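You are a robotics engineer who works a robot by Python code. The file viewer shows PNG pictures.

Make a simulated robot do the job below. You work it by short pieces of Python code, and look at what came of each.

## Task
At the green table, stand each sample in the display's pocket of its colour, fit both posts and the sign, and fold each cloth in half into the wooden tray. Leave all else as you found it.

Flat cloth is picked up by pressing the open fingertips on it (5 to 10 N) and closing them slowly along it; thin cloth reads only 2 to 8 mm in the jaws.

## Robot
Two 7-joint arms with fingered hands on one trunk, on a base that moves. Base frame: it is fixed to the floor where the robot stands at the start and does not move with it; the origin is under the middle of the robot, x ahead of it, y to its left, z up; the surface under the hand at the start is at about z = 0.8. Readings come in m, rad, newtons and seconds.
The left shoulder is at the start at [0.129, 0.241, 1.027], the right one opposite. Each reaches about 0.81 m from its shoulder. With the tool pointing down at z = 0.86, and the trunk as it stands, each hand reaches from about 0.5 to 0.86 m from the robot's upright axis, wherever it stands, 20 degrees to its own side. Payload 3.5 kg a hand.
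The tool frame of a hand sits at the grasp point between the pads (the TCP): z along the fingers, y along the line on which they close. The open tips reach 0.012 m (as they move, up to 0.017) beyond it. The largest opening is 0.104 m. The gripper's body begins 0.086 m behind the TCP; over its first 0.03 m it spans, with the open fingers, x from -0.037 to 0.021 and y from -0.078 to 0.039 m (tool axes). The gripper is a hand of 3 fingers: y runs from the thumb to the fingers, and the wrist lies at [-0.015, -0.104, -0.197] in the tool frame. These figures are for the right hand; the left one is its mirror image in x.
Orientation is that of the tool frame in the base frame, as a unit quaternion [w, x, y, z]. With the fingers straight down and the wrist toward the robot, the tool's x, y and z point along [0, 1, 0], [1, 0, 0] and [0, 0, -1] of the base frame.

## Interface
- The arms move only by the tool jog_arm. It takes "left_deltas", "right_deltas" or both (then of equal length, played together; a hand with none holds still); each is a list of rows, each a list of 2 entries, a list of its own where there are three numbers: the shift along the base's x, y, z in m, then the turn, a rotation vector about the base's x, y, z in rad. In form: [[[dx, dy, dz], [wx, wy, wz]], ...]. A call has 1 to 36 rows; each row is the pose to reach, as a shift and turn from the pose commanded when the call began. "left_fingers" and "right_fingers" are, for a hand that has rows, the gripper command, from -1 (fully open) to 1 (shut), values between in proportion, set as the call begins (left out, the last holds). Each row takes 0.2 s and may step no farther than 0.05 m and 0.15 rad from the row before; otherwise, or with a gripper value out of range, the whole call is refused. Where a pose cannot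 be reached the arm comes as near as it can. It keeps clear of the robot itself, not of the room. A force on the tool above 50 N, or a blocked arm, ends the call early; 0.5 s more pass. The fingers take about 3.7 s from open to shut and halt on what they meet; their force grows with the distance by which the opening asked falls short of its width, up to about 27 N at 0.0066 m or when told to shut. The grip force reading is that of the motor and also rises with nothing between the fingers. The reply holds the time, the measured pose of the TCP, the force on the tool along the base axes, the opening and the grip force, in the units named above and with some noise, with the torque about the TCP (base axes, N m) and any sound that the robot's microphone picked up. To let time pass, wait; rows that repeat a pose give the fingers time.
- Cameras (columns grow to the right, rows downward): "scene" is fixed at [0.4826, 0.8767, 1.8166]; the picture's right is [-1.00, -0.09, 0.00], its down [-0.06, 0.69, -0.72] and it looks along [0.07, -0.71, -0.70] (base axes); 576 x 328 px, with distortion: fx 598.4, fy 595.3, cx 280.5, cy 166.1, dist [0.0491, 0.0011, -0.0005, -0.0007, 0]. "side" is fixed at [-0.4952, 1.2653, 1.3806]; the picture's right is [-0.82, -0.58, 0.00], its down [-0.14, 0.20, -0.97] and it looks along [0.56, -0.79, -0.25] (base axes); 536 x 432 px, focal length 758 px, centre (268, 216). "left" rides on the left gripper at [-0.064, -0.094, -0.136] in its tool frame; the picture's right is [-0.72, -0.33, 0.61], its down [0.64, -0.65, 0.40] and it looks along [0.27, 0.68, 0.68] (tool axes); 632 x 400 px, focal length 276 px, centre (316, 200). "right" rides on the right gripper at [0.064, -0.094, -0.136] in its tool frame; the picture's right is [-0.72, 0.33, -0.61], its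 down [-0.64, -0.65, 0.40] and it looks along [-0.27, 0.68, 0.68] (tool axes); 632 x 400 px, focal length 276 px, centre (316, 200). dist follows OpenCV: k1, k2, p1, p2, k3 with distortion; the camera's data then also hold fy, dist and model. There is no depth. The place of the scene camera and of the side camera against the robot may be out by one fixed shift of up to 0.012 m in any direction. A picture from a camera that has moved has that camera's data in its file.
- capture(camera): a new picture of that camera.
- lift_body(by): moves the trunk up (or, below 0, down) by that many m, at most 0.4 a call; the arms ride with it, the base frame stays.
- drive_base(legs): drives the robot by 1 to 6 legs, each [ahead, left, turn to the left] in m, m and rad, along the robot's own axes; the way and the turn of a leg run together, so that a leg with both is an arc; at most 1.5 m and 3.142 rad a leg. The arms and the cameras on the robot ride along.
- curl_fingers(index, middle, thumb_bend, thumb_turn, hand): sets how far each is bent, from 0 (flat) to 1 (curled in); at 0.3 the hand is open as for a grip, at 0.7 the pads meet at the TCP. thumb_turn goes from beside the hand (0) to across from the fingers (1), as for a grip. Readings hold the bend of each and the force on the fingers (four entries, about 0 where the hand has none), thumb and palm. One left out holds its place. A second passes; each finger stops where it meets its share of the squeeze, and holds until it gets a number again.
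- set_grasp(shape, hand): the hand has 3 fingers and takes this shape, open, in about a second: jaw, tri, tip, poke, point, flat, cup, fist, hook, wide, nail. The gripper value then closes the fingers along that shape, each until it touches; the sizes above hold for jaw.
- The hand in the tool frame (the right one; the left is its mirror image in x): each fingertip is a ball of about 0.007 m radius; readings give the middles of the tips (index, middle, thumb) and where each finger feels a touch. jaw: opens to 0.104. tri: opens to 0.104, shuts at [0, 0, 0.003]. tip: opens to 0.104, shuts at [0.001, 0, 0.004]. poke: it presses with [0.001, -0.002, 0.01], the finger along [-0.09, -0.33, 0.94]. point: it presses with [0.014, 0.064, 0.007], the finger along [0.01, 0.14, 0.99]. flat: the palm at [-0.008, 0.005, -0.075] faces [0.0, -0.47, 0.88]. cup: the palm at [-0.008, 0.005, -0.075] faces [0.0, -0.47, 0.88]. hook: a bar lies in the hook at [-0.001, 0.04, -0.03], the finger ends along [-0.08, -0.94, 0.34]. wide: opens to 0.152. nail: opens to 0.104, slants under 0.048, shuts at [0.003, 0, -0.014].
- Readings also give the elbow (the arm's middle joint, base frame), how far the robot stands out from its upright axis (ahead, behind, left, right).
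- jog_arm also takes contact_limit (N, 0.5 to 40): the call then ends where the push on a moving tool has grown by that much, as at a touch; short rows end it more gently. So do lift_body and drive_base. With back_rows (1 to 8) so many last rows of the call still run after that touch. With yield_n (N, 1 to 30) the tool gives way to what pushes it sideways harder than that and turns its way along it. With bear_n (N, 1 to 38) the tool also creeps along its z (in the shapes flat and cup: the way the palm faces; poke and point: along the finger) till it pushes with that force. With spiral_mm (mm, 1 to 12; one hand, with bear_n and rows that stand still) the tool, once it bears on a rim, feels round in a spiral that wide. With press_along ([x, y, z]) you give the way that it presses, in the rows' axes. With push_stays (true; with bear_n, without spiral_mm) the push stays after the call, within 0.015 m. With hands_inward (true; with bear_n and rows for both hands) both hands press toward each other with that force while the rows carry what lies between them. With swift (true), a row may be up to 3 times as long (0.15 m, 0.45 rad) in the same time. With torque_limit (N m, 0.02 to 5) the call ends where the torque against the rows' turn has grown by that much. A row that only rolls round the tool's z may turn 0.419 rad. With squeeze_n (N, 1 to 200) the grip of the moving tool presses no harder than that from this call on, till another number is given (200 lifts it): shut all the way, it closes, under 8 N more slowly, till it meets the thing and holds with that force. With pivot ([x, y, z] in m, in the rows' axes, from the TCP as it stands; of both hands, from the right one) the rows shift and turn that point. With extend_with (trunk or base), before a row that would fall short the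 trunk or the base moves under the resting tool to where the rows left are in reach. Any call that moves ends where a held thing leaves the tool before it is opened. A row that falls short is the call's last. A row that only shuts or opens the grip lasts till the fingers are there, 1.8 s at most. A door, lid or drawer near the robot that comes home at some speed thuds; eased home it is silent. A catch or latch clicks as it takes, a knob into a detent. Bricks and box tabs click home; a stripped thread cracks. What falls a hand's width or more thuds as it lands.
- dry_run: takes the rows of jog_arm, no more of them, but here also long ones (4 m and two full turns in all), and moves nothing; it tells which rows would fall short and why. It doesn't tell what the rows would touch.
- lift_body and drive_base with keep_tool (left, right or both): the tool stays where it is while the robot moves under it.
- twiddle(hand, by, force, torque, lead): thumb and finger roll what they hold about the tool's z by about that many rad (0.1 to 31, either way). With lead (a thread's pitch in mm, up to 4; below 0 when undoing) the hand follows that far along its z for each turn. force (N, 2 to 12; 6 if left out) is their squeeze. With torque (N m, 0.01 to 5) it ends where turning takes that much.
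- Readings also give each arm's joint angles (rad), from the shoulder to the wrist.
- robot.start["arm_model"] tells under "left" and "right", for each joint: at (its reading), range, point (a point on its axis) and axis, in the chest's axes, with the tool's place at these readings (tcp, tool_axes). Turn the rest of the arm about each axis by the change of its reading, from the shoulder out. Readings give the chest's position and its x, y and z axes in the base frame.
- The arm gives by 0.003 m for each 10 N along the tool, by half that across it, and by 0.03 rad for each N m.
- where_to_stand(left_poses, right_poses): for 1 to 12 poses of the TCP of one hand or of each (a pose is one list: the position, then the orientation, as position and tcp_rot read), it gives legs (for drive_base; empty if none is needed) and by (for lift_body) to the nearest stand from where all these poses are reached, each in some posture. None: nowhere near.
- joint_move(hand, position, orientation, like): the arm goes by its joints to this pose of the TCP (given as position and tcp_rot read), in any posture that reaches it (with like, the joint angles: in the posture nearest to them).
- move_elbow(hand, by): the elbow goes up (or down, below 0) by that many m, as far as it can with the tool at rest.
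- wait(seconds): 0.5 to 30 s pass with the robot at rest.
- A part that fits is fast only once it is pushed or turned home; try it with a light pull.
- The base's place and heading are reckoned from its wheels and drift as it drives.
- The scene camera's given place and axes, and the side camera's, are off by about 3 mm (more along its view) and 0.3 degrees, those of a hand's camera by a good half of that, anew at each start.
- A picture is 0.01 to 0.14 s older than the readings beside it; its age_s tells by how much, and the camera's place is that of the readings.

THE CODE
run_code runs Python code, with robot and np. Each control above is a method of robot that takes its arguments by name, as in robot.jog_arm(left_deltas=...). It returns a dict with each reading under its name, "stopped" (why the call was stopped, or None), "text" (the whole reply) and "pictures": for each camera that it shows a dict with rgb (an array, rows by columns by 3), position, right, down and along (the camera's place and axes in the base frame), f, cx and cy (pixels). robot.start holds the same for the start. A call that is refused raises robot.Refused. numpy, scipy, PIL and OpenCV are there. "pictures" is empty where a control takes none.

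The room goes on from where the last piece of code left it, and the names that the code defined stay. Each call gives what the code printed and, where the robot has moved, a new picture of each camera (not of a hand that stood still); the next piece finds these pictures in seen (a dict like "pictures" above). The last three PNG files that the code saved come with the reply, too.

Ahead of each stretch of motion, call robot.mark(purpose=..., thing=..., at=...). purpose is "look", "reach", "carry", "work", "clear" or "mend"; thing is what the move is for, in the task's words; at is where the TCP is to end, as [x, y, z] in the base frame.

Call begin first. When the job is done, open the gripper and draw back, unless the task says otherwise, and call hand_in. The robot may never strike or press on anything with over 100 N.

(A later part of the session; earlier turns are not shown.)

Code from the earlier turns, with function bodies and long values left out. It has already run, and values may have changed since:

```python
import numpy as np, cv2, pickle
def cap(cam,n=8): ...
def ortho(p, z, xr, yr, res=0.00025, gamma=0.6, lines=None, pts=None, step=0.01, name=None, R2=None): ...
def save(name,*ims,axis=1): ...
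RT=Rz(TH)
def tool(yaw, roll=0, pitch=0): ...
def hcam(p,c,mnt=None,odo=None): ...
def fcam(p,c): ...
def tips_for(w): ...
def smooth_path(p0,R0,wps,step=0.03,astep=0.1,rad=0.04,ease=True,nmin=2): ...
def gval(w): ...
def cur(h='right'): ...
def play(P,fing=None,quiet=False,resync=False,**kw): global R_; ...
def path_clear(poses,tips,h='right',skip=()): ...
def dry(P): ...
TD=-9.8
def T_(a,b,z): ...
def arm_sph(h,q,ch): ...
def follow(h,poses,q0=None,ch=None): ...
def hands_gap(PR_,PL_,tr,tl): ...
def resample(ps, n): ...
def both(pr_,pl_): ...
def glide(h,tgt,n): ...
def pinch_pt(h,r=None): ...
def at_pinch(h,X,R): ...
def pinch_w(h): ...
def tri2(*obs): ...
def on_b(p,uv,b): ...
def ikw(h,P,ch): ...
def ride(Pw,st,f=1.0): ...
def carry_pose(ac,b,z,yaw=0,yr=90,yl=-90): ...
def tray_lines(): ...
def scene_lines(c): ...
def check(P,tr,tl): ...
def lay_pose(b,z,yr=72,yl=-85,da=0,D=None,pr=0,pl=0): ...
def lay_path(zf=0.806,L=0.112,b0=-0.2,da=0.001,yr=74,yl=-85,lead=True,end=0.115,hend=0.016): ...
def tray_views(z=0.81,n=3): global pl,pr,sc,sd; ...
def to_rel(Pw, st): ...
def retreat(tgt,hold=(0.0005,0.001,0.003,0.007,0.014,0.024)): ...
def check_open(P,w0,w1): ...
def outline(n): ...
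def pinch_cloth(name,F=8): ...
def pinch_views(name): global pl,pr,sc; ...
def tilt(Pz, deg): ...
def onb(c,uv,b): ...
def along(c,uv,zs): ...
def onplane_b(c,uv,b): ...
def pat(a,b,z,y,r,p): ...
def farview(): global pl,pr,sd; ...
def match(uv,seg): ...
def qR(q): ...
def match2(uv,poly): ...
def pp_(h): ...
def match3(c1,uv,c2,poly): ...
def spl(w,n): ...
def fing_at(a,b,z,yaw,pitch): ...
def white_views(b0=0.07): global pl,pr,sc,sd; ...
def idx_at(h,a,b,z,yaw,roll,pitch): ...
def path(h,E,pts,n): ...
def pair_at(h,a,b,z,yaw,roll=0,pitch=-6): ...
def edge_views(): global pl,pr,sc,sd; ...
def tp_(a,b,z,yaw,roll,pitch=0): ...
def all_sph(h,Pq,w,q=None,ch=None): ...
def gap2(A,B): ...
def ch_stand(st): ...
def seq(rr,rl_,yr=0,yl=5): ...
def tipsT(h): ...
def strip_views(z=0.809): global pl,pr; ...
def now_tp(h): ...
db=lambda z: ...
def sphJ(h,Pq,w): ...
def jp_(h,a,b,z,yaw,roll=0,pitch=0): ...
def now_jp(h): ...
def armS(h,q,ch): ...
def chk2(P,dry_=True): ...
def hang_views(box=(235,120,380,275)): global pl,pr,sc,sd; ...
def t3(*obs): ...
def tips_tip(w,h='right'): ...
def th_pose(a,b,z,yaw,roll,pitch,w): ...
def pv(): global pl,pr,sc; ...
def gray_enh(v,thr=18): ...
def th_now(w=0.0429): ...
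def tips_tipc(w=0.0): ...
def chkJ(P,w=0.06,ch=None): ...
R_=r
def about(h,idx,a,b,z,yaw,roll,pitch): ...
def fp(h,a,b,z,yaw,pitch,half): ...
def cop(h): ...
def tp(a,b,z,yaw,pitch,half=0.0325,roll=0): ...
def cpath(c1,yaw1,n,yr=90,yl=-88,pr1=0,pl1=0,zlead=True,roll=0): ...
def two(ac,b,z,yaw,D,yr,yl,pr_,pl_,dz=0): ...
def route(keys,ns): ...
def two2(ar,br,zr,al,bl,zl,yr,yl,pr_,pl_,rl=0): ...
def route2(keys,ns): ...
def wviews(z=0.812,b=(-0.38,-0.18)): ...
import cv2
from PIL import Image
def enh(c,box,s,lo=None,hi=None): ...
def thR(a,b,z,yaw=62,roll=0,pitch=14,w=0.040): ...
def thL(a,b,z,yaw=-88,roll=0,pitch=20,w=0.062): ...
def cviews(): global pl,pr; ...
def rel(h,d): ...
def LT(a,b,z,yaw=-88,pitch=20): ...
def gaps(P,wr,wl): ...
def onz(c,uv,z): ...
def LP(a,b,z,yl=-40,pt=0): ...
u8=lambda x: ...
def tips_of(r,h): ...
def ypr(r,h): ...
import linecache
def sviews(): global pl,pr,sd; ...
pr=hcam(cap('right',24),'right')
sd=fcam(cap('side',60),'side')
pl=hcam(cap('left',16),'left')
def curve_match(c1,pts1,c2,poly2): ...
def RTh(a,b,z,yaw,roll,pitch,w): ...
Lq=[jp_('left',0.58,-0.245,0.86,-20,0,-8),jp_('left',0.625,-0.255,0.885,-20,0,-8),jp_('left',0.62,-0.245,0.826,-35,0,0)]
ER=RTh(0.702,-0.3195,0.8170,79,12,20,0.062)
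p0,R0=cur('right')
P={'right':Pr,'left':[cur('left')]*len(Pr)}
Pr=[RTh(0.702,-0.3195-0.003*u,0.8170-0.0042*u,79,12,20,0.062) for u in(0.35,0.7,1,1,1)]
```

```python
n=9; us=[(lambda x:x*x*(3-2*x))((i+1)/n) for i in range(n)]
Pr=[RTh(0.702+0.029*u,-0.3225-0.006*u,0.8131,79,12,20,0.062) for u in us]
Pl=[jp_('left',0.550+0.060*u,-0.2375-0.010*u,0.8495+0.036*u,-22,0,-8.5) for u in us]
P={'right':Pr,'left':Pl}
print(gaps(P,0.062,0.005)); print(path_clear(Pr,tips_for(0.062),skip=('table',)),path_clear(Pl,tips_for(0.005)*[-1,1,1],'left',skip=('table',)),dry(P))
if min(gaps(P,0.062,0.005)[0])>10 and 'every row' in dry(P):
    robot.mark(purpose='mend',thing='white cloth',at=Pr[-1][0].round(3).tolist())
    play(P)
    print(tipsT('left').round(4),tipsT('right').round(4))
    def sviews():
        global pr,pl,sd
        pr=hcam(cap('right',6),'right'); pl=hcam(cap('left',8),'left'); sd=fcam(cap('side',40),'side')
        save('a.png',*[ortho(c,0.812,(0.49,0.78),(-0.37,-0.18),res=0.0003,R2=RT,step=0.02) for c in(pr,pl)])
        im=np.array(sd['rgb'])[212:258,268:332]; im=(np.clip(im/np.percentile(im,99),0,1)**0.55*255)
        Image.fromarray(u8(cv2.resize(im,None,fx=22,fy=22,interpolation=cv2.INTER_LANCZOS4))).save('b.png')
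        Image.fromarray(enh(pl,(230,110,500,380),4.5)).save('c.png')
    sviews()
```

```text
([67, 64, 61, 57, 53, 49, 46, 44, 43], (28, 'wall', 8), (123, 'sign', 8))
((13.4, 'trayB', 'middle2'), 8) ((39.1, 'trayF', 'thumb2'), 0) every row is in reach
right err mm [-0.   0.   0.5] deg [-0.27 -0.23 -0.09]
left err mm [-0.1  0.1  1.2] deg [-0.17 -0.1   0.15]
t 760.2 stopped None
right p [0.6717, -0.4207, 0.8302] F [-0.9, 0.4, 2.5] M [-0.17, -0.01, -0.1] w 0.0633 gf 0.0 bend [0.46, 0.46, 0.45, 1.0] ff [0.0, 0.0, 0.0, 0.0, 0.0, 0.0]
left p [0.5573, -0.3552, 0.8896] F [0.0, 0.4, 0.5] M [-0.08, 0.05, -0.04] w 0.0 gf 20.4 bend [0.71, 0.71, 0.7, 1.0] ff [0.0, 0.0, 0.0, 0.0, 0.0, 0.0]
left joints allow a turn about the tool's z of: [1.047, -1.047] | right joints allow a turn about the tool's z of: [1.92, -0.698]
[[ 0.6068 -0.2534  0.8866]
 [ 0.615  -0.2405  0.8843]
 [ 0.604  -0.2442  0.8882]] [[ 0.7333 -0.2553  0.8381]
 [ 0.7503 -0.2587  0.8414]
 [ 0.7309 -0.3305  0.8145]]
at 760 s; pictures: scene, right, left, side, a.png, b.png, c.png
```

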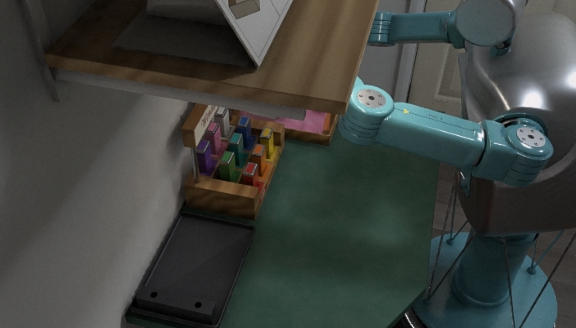

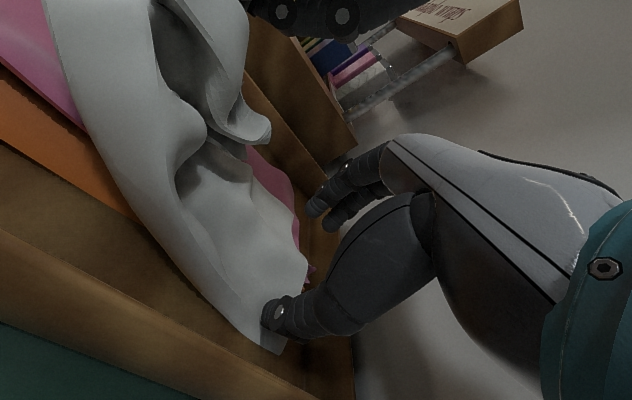

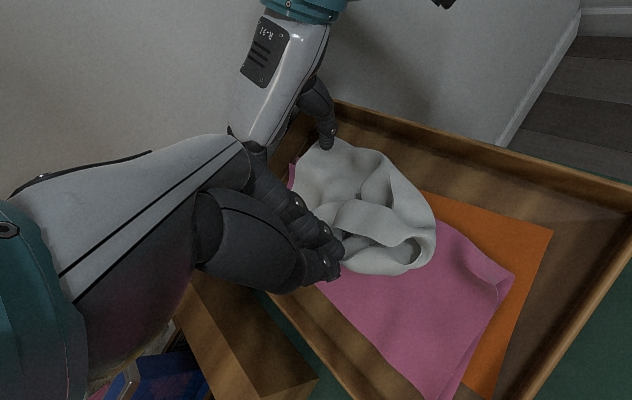

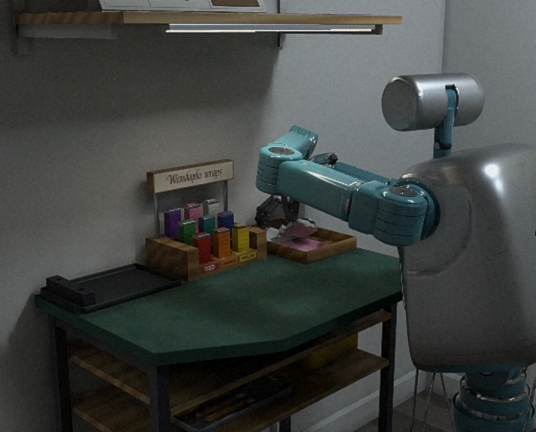

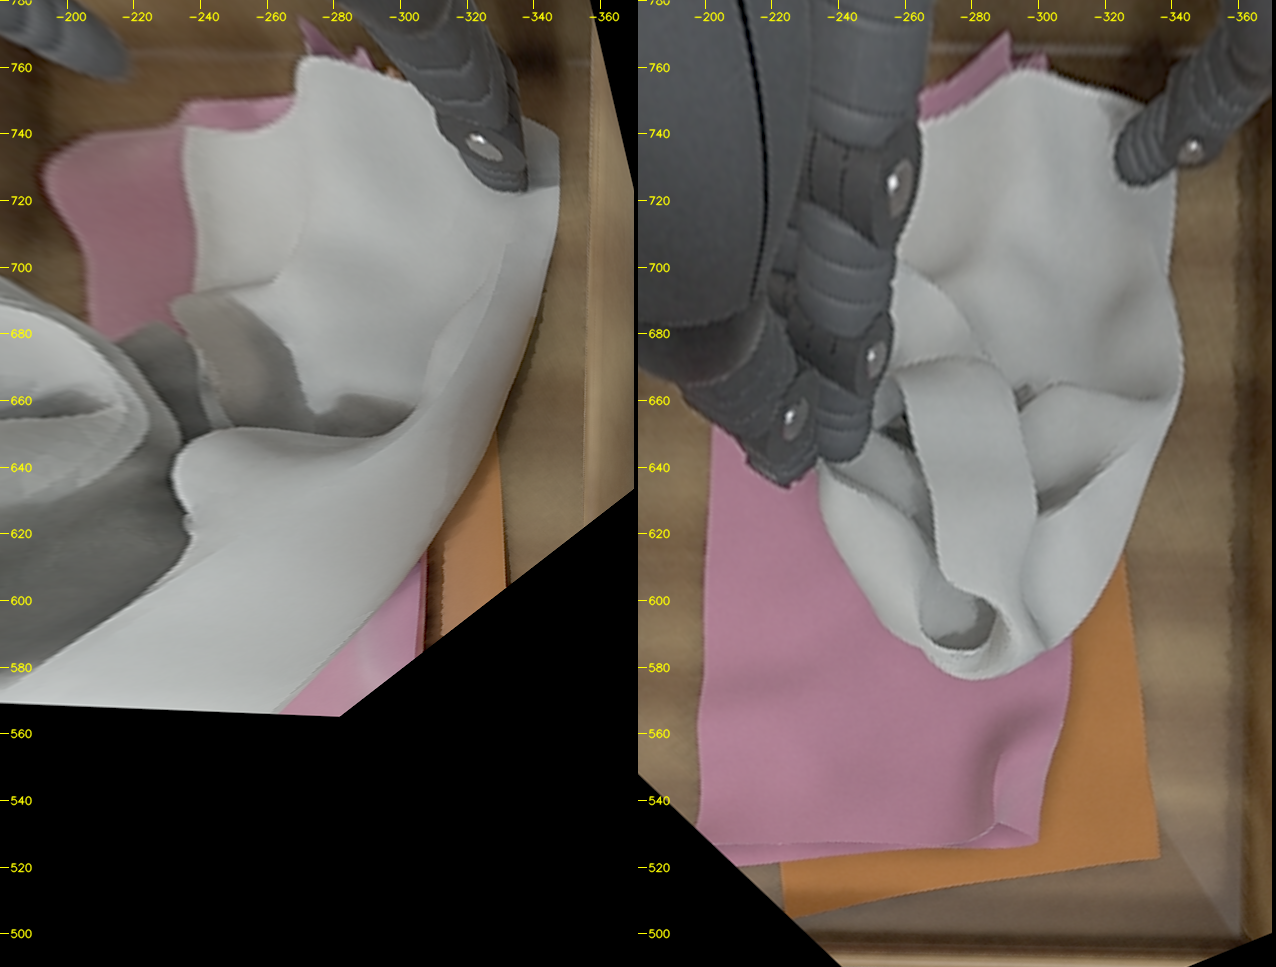

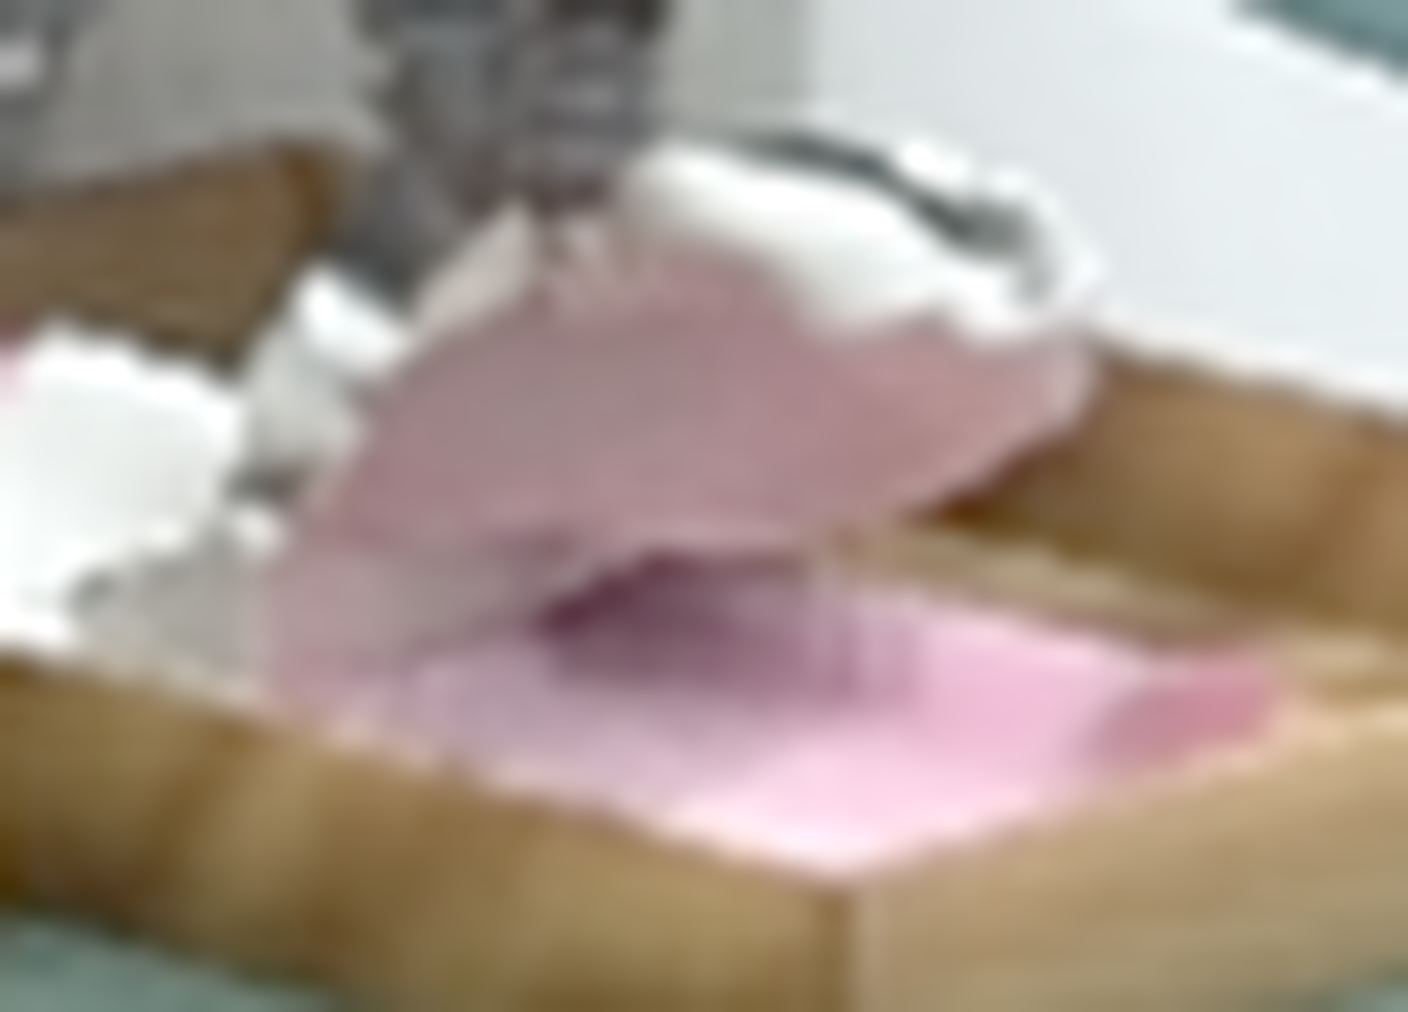

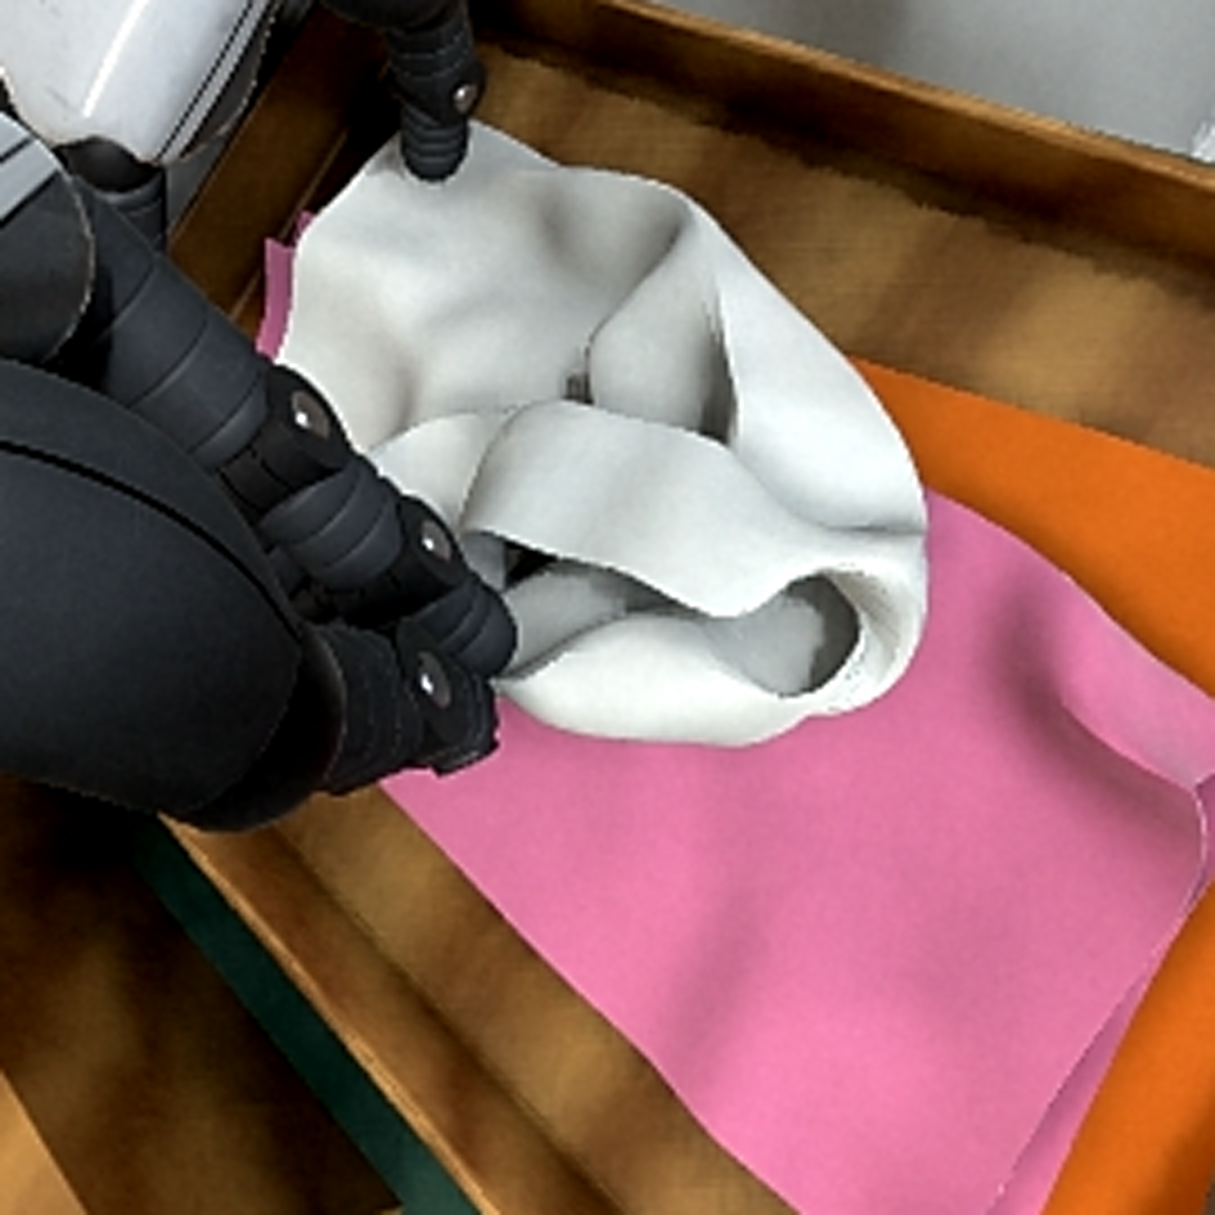

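```python
import re
ks=sorted([k for k in linecache.cache if k.startswith('code')],key=lambda s:int(s[4:]))
print(len(ks),ks[0])
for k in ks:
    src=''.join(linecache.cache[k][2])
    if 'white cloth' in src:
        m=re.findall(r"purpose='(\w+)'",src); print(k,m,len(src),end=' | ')
print()
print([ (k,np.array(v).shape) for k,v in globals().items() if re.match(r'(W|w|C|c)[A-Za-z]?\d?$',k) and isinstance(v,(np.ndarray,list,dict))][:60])
```

```text
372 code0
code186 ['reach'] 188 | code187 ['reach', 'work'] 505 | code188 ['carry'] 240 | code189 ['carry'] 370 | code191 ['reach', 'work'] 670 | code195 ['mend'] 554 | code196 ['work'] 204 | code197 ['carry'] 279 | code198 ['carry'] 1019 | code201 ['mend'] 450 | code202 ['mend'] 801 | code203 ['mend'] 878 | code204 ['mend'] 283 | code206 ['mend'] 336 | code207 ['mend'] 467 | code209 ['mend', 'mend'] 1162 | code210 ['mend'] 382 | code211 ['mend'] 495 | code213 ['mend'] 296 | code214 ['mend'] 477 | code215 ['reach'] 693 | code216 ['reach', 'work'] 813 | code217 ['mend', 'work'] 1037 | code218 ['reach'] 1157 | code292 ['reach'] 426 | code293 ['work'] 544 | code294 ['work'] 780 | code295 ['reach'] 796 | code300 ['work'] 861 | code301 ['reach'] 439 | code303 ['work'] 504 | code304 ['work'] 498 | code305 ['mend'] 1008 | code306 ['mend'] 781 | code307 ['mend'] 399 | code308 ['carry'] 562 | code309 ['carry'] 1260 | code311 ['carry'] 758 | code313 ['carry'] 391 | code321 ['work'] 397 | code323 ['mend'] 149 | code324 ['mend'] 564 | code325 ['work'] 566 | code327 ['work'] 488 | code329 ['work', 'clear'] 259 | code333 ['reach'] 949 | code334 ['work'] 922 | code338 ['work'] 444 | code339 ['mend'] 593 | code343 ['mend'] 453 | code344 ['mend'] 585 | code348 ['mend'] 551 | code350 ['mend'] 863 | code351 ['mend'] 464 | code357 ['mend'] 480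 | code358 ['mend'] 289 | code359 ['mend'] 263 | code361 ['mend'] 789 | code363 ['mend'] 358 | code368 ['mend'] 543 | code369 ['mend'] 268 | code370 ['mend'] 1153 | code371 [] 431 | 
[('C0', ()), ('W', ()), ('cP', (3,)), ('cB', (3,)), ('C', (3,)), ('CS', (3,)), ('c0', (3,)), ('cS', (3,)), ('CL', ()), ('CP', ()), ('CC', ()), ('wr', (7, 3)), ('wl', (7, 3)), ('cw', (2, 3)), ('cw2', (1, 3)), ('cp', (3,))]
at 760 s; pictures: none, as the robot has not moved
```

```python
n=7; us=[(lambda x:x*x*(3-2*x))((i+1)/n) for i in range(n)]
Pl=[jp_('left',0.610-0.038*u,-0.2475+0.006*u,0.8855-0.022*u,-22-4*u,0,-8.5) for u in us]; Pl+=[Pl[-1]]
robot.mark(purpose='mend',thing='white cloth',at=Pl[-1][0].round(3).tolist())
play({'left':Pl})
print(tipsT('left').round(4),tipsT('right').round(4),R_['left_fingertips'],R_['right_wrist_force'])
sviews()
```

```text
left err mm [ 0.5 -0.5  0.4] deg [-0.22 -0.08  0.09]
t 761.9 stopped None
left p [0.5214, -0.3433, 0.8668] F [0.0, -0.3, 0.7] M [0.03, 0.03, 0.01] w 0.0 gf 19.7 bend [0.71, 0.71, 0.7, 1.0] ff [0.1, 0.1, 0.0, 0.0, 0.0, 0.0]
left joints allow a turn about the tool's z of: [1.396, -1.396]
[[ 0.569  -0.2476  0.8638]
 [ 0.5781 -0.2354  0.8615]
 [ 0.5669 -0.2382  0.8654]] [[ 0.733  -0.2554  0.8382]
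 [ 0.75   -0.2589  0.8415]
 [ 0.7305 -0.33    0.8144]] [[-0.0055, -0.001, 0.0032], [0.0095, 0.0021, 0.005], [0.002, -0.0072, 0.0025]] [0.4, 0.1, 2.4]
at 762 s; pictures: scene, left, side, a.png, b.png, c.png
```

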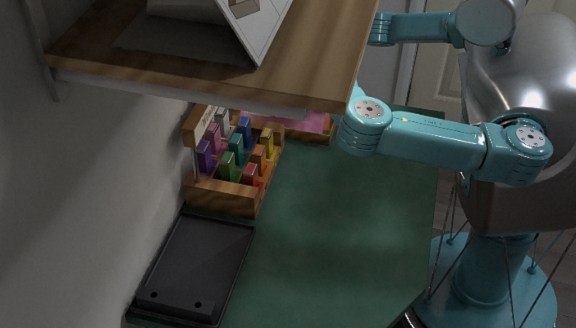

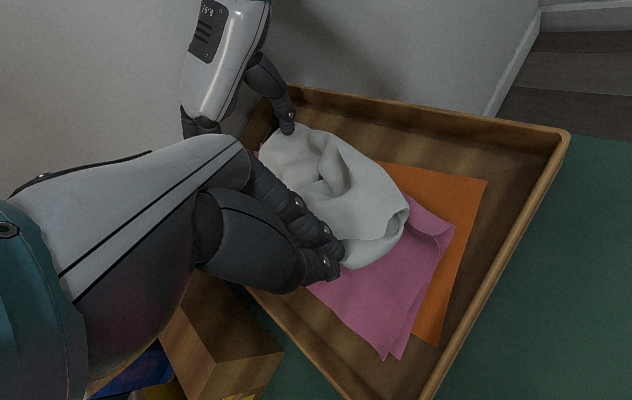

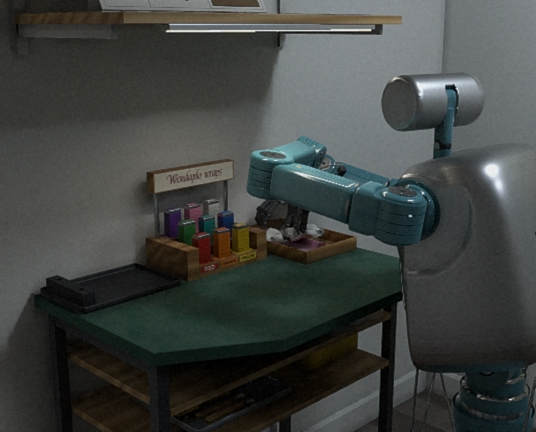

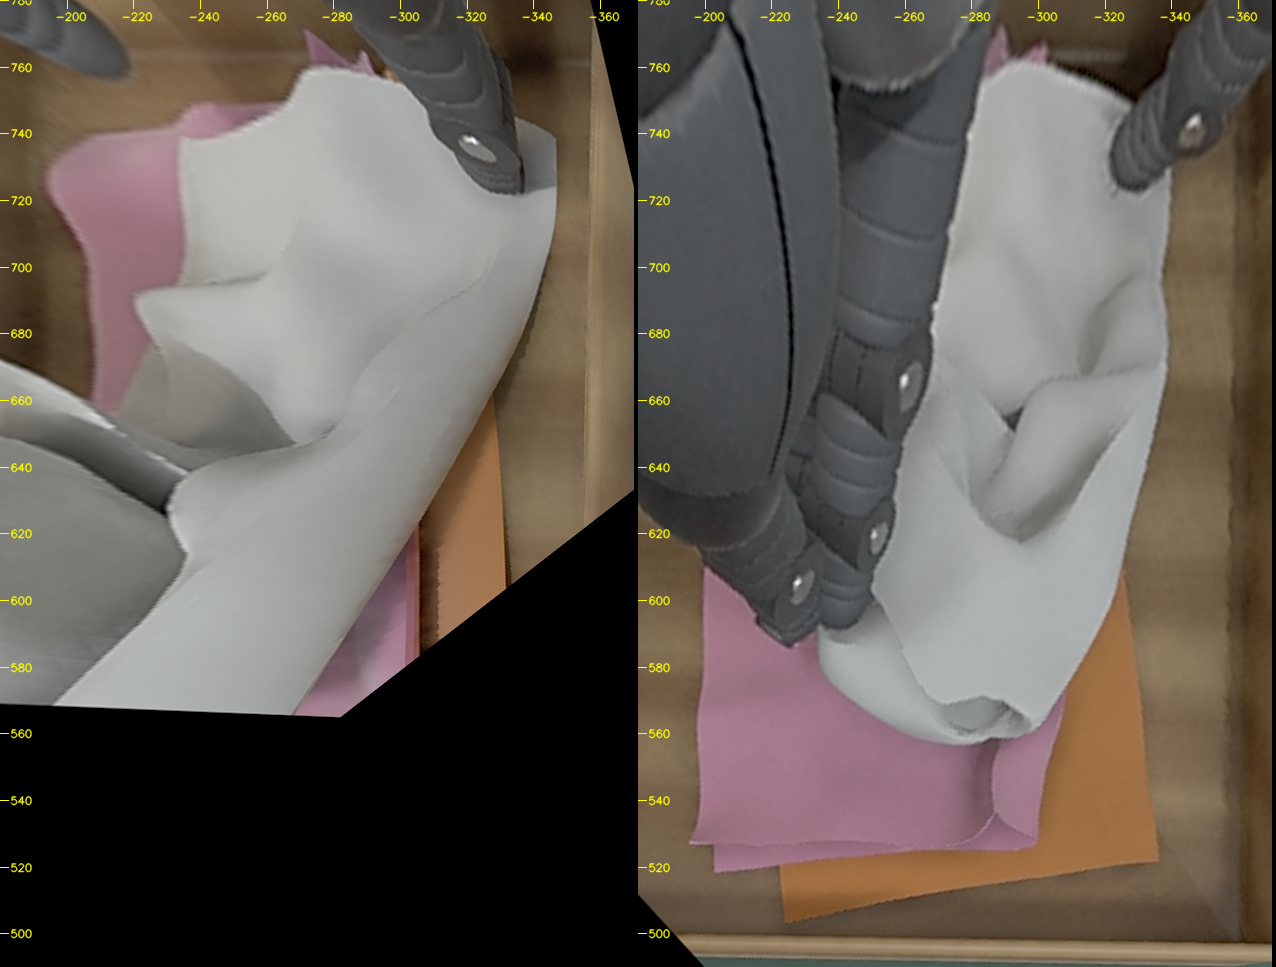

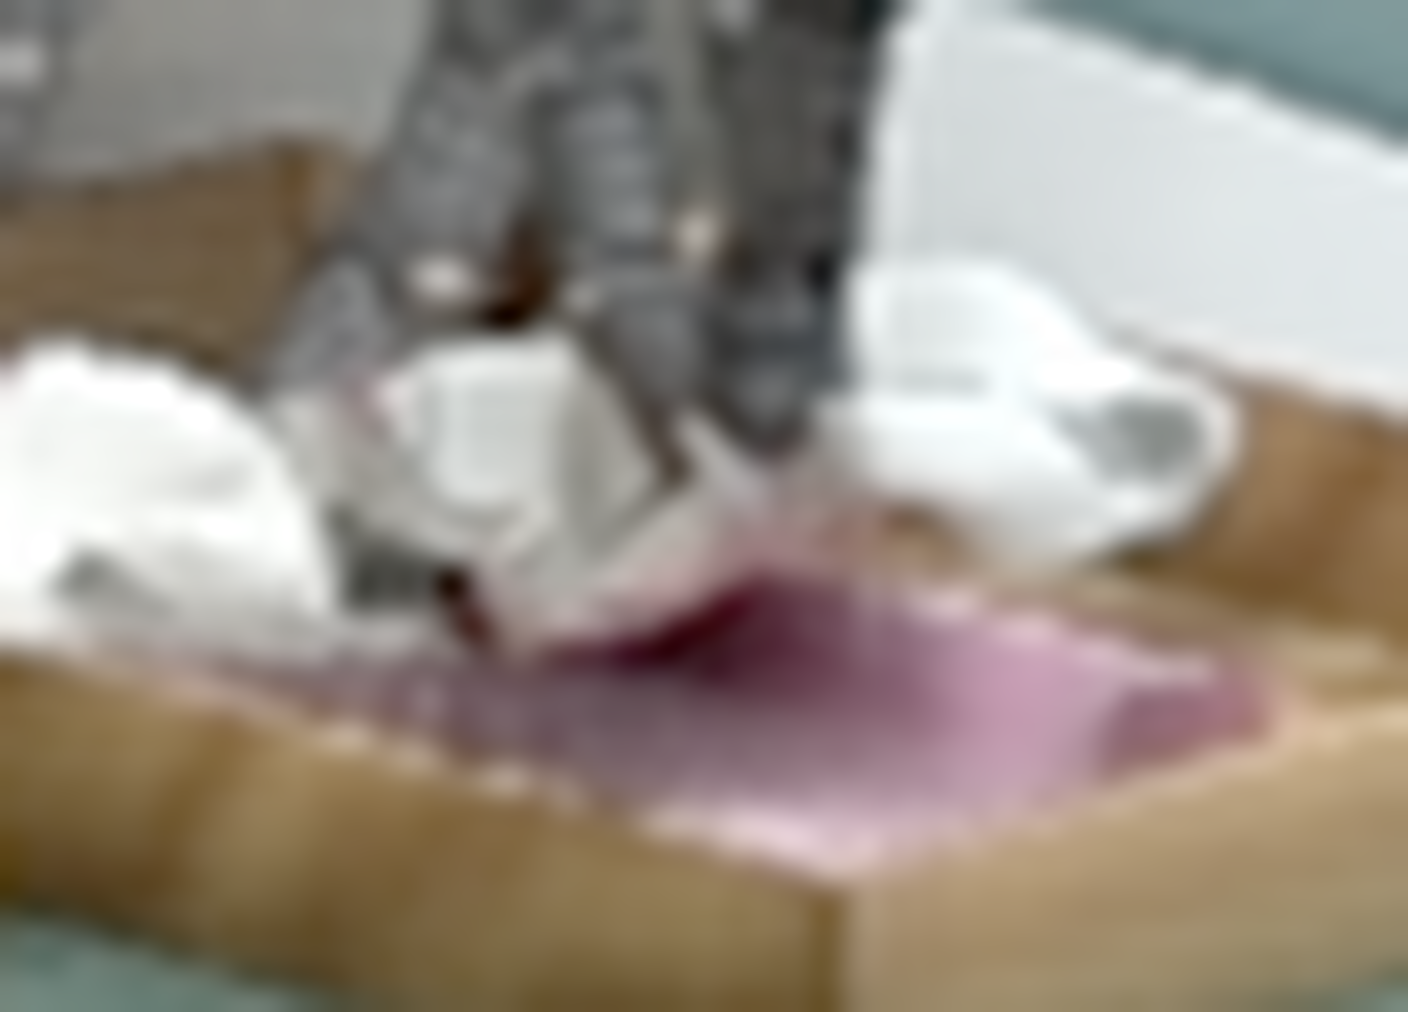

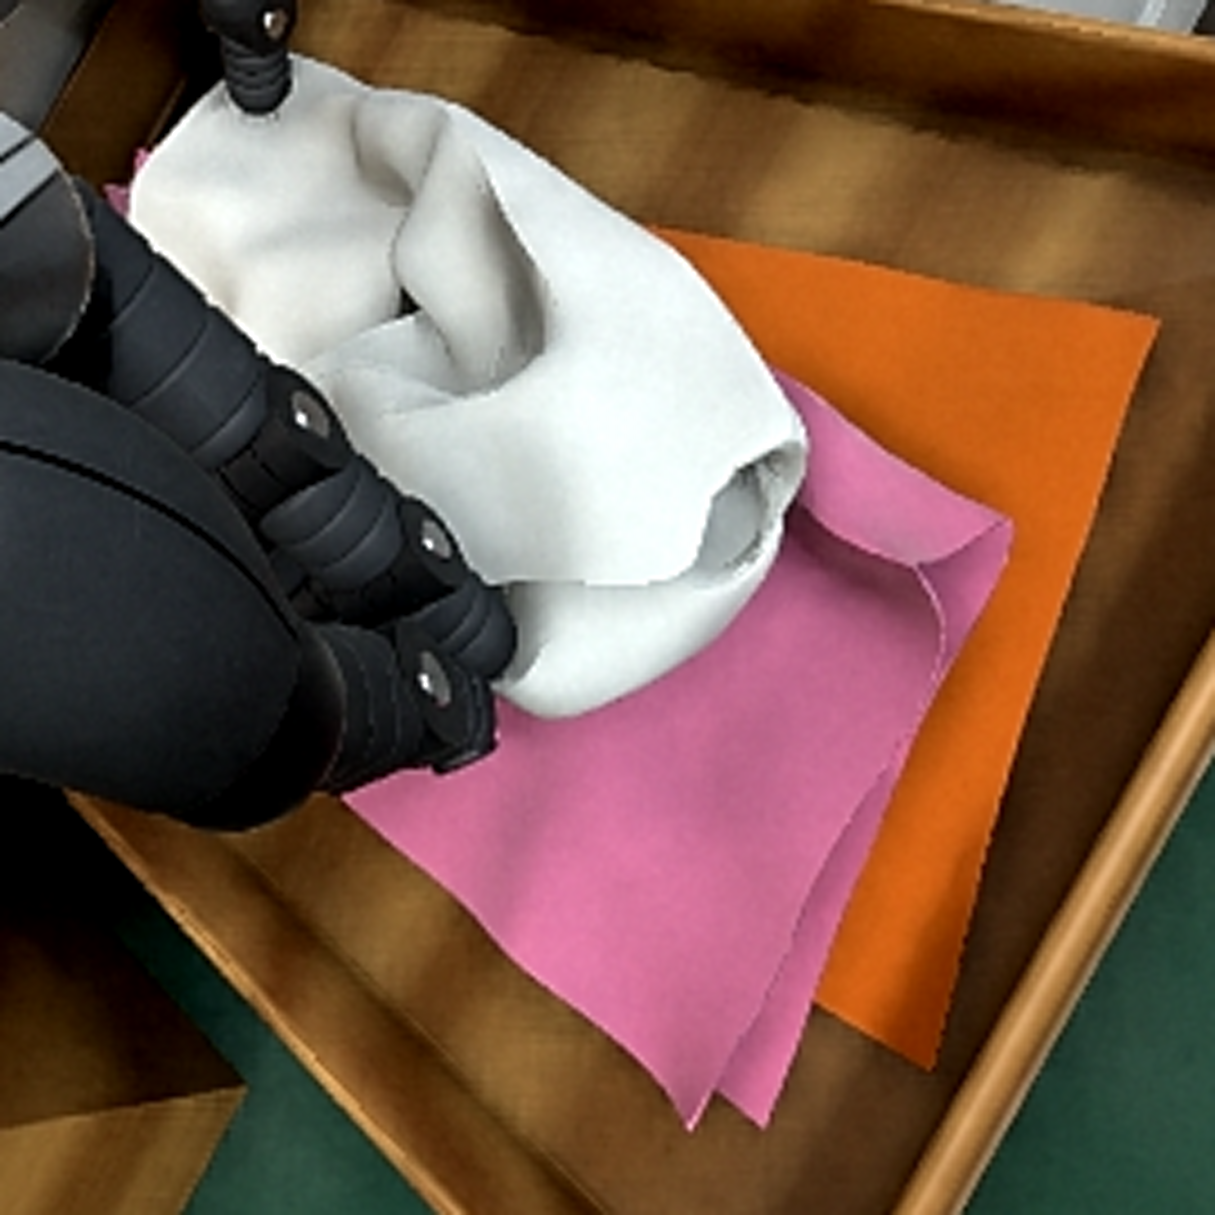

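```python
us=[0.12,0.4,0.72,0.93,1,1,1]
Pl=[jp_('left',0.572-0.016*u,-0.2415+0.006*u,0.8635-0.005*u,-26,0,-8.5) for u in us]
robot.mark(purpose='mend',thing='white cloth',at=Pl[-1][0].round(3).tolist())
play({'left':Pl})
print(tipsT('left').round(4),tipsT('right').round(4),R_['left_fingertips'],R_['right_wrist_force'],R_.get('left_mean force'),R_.get('right_mean force'))
sviews()
```

```text
left err mm [ 0.3 -0.7  0.6] deg [-0.27  0.03  0.1 ]
t 763.9 stopped None
left p [0.5065, -0.3349, 0.862] F [0.8, -0.3, 0.3] M [-0.07, 0.05, -0.02] w 0.0 gf 20.0 bend [0.71, 0.71, 0.7, 1.0] ff [0.1, 0.0, 0.1, 0.0, 0.1, 0.0]
left joints allow a turn about the tool's z of: [1.571, -1.396]
[[ 0.5529 -0.2419  0.859 ]
 [ 0.562  -0.2297  0.8567]
 [ 0.5508 -0.2325  0.8606]] [[ 0.733  -0.2555  0.8382]
 [ 0.7499 -0.2589  0.8415]
 [ 0.7304 -0.33    0.8144]] [[-0.0055, -0.001, 0.0032], [0.0095, 0.0021, 0.005], [0.002, -0.0072, 0.0025]] [-0.7, 1.2, 2.9] [0.56, -0.32, 0.12] [-0.22, 0.98, 2.26]
at 764 s; pictures: scene, left, side, a.png, b.png, c.png
```

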